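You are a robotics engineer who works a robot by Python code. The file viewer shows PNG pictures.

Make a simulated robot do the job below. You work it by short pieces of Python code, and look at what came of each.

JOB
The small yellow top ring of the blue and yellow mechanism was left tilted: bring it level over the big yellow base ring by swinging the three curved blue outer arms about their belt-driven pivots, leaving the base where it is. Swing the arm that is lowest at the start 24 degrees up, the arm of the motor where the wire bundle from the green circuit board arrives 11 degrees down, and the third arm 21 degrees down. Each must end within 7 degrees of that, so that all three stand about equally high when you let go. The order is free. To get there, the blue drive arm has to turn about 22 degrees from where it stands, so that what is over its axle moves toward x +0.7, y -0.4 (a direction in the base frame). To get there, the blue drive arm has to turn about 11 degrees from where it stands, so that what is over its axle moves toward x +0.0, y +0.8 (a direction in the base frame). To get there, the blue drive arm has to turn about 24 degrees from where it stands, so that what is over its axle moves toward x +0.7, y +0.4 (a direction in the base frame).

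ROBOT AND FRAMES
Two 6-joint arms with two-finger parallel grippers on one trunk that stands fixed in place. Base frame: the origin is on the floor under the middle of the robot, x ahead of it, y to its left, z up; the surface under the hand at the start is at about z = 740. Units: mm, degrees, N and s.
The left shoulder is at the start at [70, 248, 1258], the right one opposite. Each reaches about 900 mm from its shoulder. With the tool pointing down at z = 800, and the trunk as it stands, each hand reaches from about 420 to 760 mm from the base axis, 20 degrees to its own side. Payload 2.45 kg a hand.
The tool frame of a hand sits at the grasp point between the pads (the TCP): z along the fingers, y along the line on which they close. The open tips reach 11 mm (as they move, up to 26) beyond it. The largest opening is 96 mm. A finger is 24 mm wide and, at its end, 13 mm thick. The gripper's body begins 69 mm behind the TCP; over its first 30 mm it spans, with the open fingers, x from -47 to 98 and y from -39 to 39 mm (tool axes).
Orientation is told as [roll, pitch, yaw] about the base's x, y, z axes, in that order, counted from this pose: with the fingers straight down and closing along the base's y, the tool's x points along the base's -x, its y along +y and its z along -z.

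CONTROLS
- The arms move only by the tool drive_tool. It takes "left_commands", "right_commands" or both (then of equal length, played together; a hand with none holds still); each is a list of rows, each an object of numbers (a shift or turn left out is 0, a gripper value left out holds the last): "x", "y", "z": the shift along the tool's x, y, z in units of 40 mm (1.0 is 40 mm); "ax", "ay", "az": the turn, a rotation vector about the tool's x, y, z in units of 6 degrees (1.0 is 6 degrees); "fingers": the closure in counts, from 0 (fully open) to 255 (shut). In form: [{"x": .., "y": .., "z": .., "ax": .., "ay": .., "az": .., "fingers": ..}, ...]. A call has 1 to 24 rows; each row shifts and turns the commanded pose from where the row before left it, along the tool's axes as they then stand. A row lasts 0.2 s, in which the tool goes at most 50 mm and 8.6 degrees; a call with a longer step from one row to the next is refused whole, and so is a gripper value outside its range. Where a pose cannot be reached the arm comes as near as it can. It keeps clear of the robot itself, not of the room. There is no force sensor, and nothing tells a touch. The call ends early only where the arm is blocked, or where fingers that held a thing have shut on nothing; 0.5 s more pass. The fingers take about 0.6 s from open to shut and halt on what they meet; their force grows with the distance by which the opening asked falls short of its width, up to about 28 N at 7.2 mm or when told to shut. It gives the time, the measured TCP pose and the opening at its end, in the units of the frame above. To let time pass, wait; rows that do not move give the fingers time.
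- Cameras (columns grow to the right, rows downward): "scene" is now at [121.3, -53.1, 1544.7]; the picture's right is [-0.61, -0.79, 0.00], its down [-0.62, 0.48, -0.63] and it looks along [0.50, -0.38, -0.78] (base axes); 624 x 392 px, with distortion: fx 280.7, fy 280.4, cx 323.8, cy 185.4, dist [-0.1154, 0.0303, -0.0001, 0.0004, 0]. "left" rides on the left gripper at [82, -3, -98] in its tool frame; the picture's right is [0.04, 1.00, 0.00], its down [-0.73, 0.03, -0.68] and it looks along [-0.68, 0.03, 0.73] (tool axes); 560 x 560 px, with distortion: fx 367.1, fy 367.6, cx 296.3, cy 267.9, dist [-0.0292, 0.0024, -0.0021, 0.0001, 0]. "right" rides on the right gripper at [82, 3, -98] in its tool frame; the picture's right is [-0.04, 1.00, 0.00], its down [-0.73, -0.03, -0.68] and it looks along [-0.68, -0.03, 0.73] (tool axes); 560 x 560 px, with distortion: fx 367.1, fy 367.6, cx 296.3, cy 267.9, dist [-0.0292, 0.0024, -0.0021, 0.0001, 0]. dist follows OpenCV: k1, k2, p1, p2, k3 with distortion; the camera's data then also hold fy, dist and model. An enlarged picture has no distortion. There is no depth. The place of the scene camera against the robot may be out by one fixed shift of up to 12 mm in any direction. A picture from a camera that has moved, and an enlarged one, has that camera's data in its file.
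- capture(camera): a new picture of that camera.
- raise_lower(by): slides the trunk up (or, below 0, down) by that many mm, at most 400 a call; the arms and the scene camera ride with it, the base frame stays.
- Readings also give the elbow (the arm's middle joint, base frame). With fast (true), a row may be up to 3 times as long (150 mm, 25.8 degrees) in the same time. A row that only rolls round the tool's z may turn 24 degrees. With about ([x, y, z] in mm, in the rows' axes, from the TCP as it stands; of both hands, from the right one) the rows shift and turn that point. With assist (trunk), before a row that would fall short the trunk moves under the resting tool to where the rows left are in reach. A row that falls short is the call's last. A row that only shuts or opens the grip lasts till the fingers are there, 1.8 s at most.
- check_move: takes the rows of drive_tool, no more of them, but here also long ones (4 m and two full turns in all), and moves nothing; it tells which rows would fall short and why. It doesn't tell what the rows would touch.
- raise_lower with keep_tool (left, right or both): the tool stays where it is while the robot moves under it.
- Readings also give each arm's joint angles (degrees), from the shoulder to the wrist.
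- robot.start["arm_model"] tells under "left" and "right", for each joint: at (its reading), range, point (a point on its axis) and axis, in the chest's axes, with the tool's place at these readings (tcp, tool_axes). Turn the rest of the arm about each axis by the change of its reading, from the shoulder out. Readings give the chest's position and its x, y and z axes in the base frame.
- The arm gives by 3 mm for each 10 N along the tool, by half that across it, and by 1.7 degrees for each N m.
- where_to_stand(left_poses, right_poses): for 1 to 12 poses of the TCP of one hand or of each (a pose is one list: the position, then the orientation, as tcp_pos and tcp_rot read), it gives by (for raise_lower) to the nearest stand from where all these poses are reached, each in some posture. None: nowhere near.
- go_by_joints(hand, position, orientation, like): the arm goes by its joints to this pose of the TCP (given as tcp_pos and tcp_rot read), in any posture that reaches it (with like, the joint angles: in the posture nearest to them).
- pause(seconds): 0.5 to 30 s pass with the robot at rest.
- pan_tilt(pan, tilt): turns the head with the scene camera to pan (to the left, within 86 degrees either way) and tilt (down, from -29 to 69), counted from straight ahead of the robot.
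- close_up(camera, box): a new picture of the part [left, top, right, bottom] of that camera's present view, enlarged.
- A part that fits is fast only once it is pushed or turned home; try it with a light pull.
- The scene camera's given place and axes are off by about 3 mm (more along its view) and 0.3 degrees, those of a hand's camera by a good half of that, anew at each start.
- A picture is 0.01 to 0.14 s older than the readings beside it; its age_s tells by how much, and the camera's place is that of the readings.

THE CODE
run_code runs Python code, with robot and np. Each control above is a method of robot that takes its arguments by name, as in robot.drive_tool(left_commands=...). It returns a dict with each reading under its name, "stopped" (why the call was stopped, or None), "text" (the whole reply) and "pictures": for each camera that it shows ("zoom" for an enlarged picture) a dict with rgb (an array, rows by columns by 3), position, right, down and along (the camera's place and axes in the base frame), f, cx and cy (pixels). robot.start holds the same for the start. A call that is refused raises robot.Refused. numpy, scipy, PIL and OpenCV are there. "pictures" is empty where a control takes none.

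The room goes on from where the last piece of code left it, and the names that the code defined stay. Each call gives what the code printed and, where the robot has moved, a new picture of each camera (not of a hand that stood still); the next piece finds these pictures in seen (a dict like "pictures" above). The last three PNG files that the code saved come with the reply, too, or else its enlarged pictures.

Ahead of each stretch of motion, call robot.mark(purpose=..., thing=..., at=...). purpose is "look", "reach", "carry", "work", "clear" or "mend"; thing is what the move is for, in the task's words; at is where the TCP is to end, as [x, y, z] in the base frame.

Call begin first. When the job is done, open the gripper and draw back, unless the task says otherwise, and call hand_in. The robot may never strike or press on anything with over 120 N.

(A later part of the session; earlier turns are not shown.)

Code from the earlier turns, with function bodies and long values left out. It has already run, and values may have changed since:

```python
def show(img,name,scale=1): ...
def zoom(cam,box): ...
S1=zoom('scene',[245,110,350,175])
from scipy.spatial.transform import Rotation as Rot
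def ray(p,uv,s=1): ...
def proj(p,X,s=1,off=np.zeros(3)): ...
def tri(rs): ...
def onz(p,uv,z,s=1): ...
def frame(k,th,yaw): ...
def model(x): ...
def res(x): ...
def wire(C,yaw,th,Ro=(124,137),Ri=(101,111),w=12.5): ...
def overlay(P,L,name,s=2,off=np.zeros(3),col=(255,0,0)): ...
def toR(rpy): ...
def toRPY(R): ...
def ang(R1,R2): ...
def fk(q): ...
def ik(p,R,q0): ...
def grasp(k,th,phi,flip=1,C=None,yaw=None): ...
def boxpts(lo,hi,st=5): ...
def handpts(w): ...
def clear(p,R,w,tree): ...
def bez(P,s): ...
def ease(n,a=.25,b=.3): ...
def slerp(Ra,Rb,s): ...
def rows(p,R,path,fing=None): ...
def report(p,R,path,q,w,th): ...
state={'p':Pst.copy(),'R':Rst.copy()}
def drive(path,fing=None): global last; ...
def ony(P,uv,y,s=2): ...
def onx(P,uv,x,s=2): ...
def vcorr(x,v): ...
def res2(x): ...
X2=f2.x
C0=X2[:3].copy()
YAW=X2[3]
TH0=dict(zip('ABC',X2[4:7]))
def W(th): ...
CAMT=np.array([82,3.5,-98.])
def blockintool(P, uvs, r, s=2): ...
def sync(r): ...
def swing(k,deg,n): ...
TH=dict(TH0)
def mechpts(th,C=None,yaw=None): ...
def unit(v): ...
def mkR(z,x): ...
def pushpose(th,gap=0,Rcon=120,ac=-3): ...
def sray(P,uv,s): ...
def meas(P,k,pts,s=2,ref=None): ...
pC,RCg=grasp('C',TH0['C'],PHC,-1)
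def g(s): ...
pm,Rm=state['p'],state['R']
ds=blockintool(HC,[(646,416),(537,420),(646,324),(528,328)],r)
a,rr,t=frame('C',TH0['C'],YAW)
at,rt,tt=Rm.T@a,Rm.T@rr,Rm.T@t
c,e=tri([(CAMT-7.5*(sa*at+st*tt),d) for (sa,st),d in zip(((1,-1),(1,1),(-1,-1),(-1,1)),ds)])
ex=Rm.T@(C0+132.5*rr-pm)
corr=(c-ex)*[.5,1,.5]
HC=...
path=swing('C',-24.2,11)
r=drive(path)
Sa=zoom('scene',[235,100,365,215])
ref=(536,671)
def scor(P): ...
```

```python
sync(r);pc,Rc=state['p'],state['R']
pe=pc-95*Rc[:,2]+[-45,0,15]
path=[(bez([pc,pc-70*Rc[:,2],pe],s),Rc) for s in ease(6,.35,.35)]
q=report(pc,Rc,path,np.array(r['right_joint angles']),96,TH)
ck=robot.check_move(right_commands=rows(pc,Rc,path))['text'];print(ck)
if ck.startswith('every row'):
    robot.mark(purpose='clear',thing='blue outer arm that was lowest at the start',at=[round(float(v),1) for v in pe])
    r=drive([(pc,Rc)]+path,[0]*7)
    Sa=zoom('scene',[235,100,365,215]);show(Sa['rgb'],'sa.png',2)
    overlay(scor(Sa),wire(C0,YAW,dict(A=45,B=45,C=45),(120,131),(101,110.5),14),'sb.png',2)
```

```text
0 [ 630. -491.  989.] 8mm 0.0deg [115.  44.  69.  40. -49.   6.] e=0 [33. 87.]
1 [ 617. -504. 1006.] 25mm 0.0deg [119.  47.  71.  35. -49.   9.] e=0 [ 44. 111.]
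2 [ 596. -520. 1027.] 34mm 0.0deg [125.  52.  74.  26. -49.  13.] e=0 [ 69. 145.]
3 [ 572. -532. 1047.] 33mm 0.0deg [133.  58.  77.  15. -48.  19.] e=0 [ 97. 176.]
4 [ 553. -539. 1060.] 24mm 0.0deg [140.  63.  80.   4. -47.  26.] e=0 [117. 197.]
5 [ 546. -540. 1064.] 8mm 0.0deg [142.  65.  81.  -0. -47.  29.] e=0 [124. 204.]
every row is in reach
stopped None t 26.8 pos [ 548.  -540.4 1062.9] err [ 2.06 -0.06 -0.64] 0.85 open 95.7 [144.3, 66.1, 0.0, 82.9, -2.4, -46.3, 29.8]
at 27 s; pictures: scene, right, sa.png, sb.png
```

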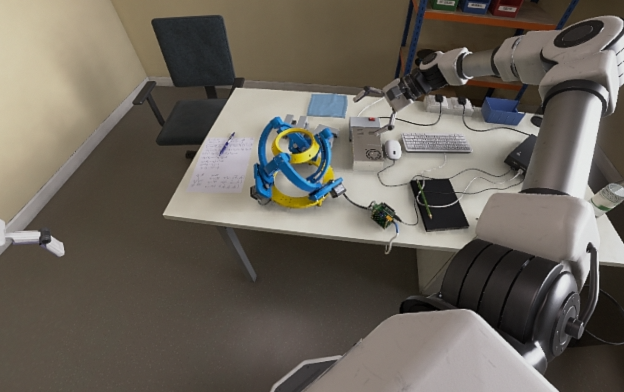

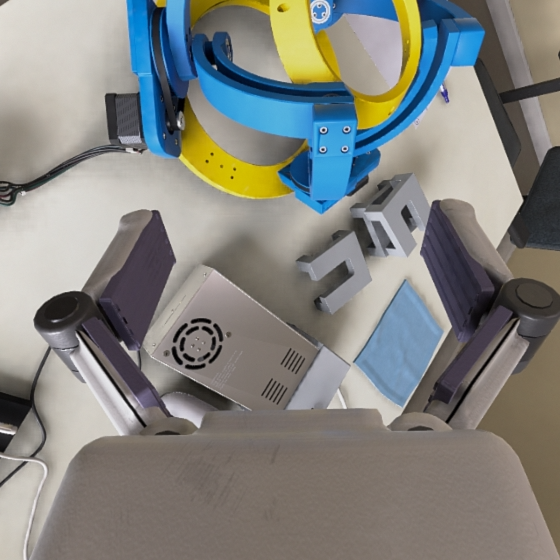

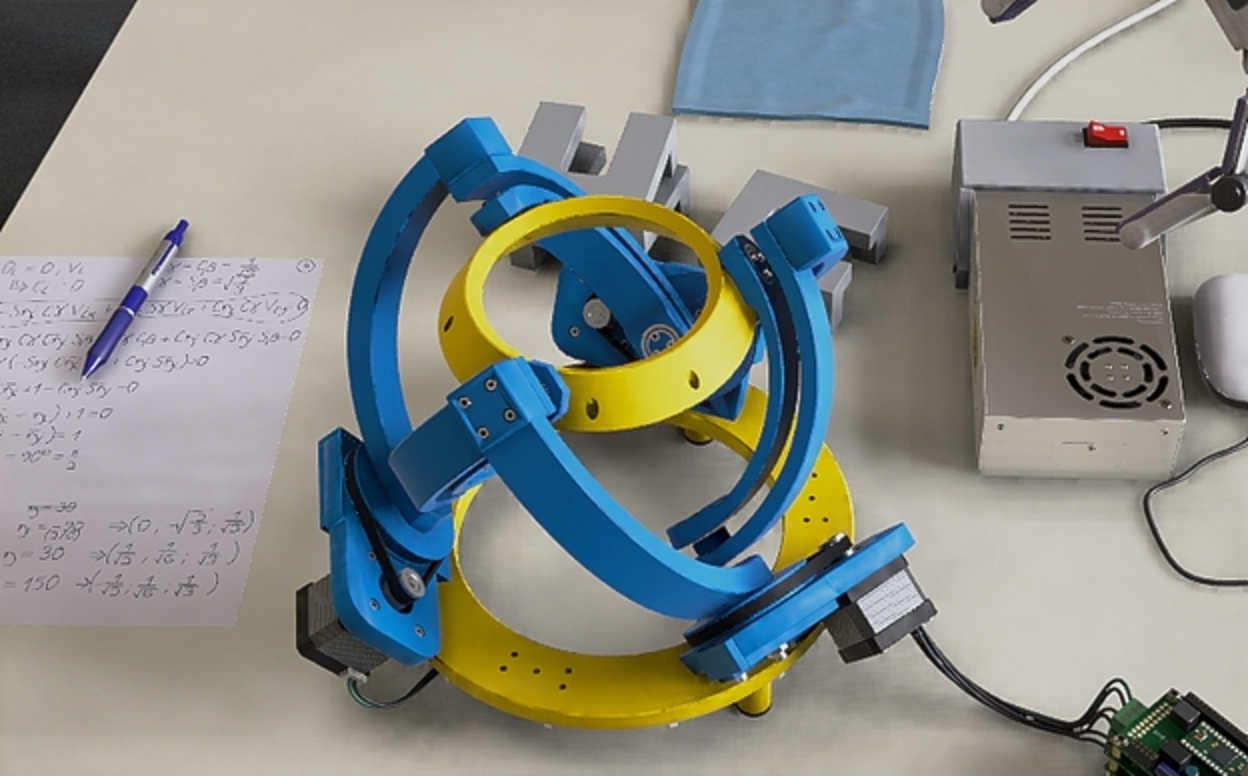

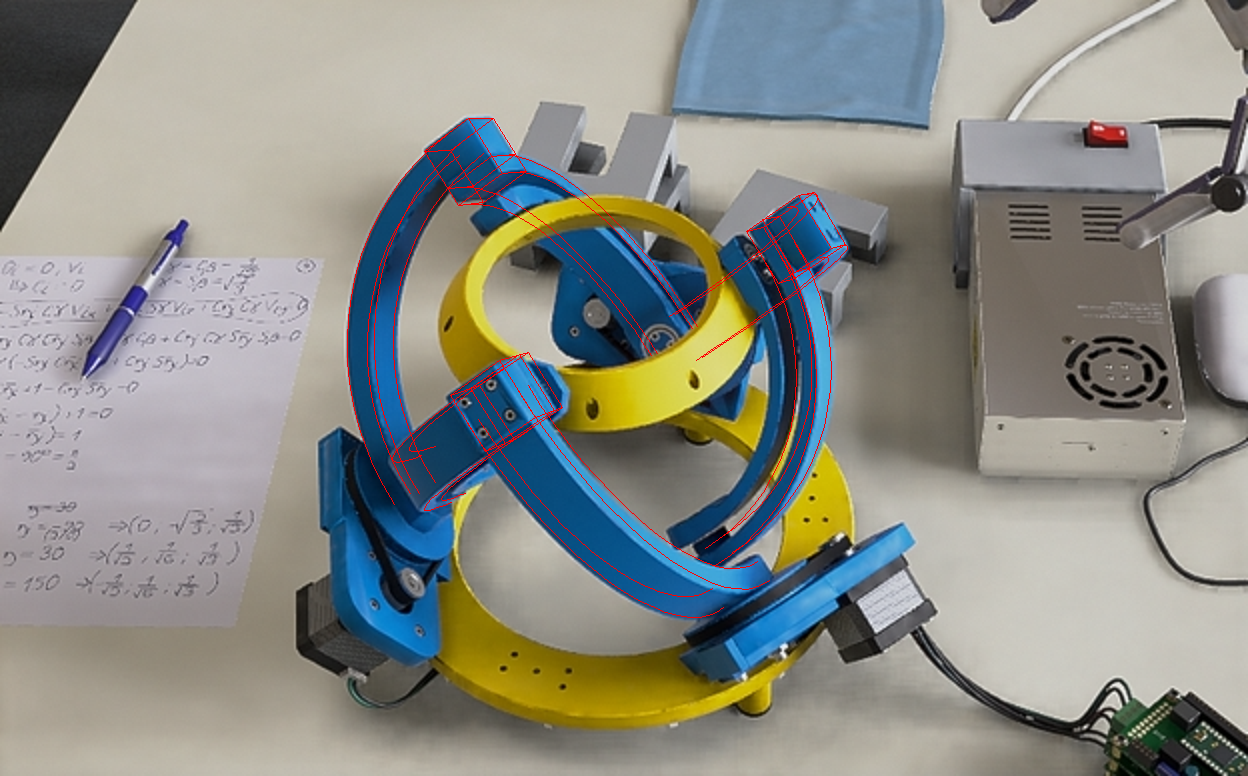

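Request:
hand_in()

```text
Handed in.
```

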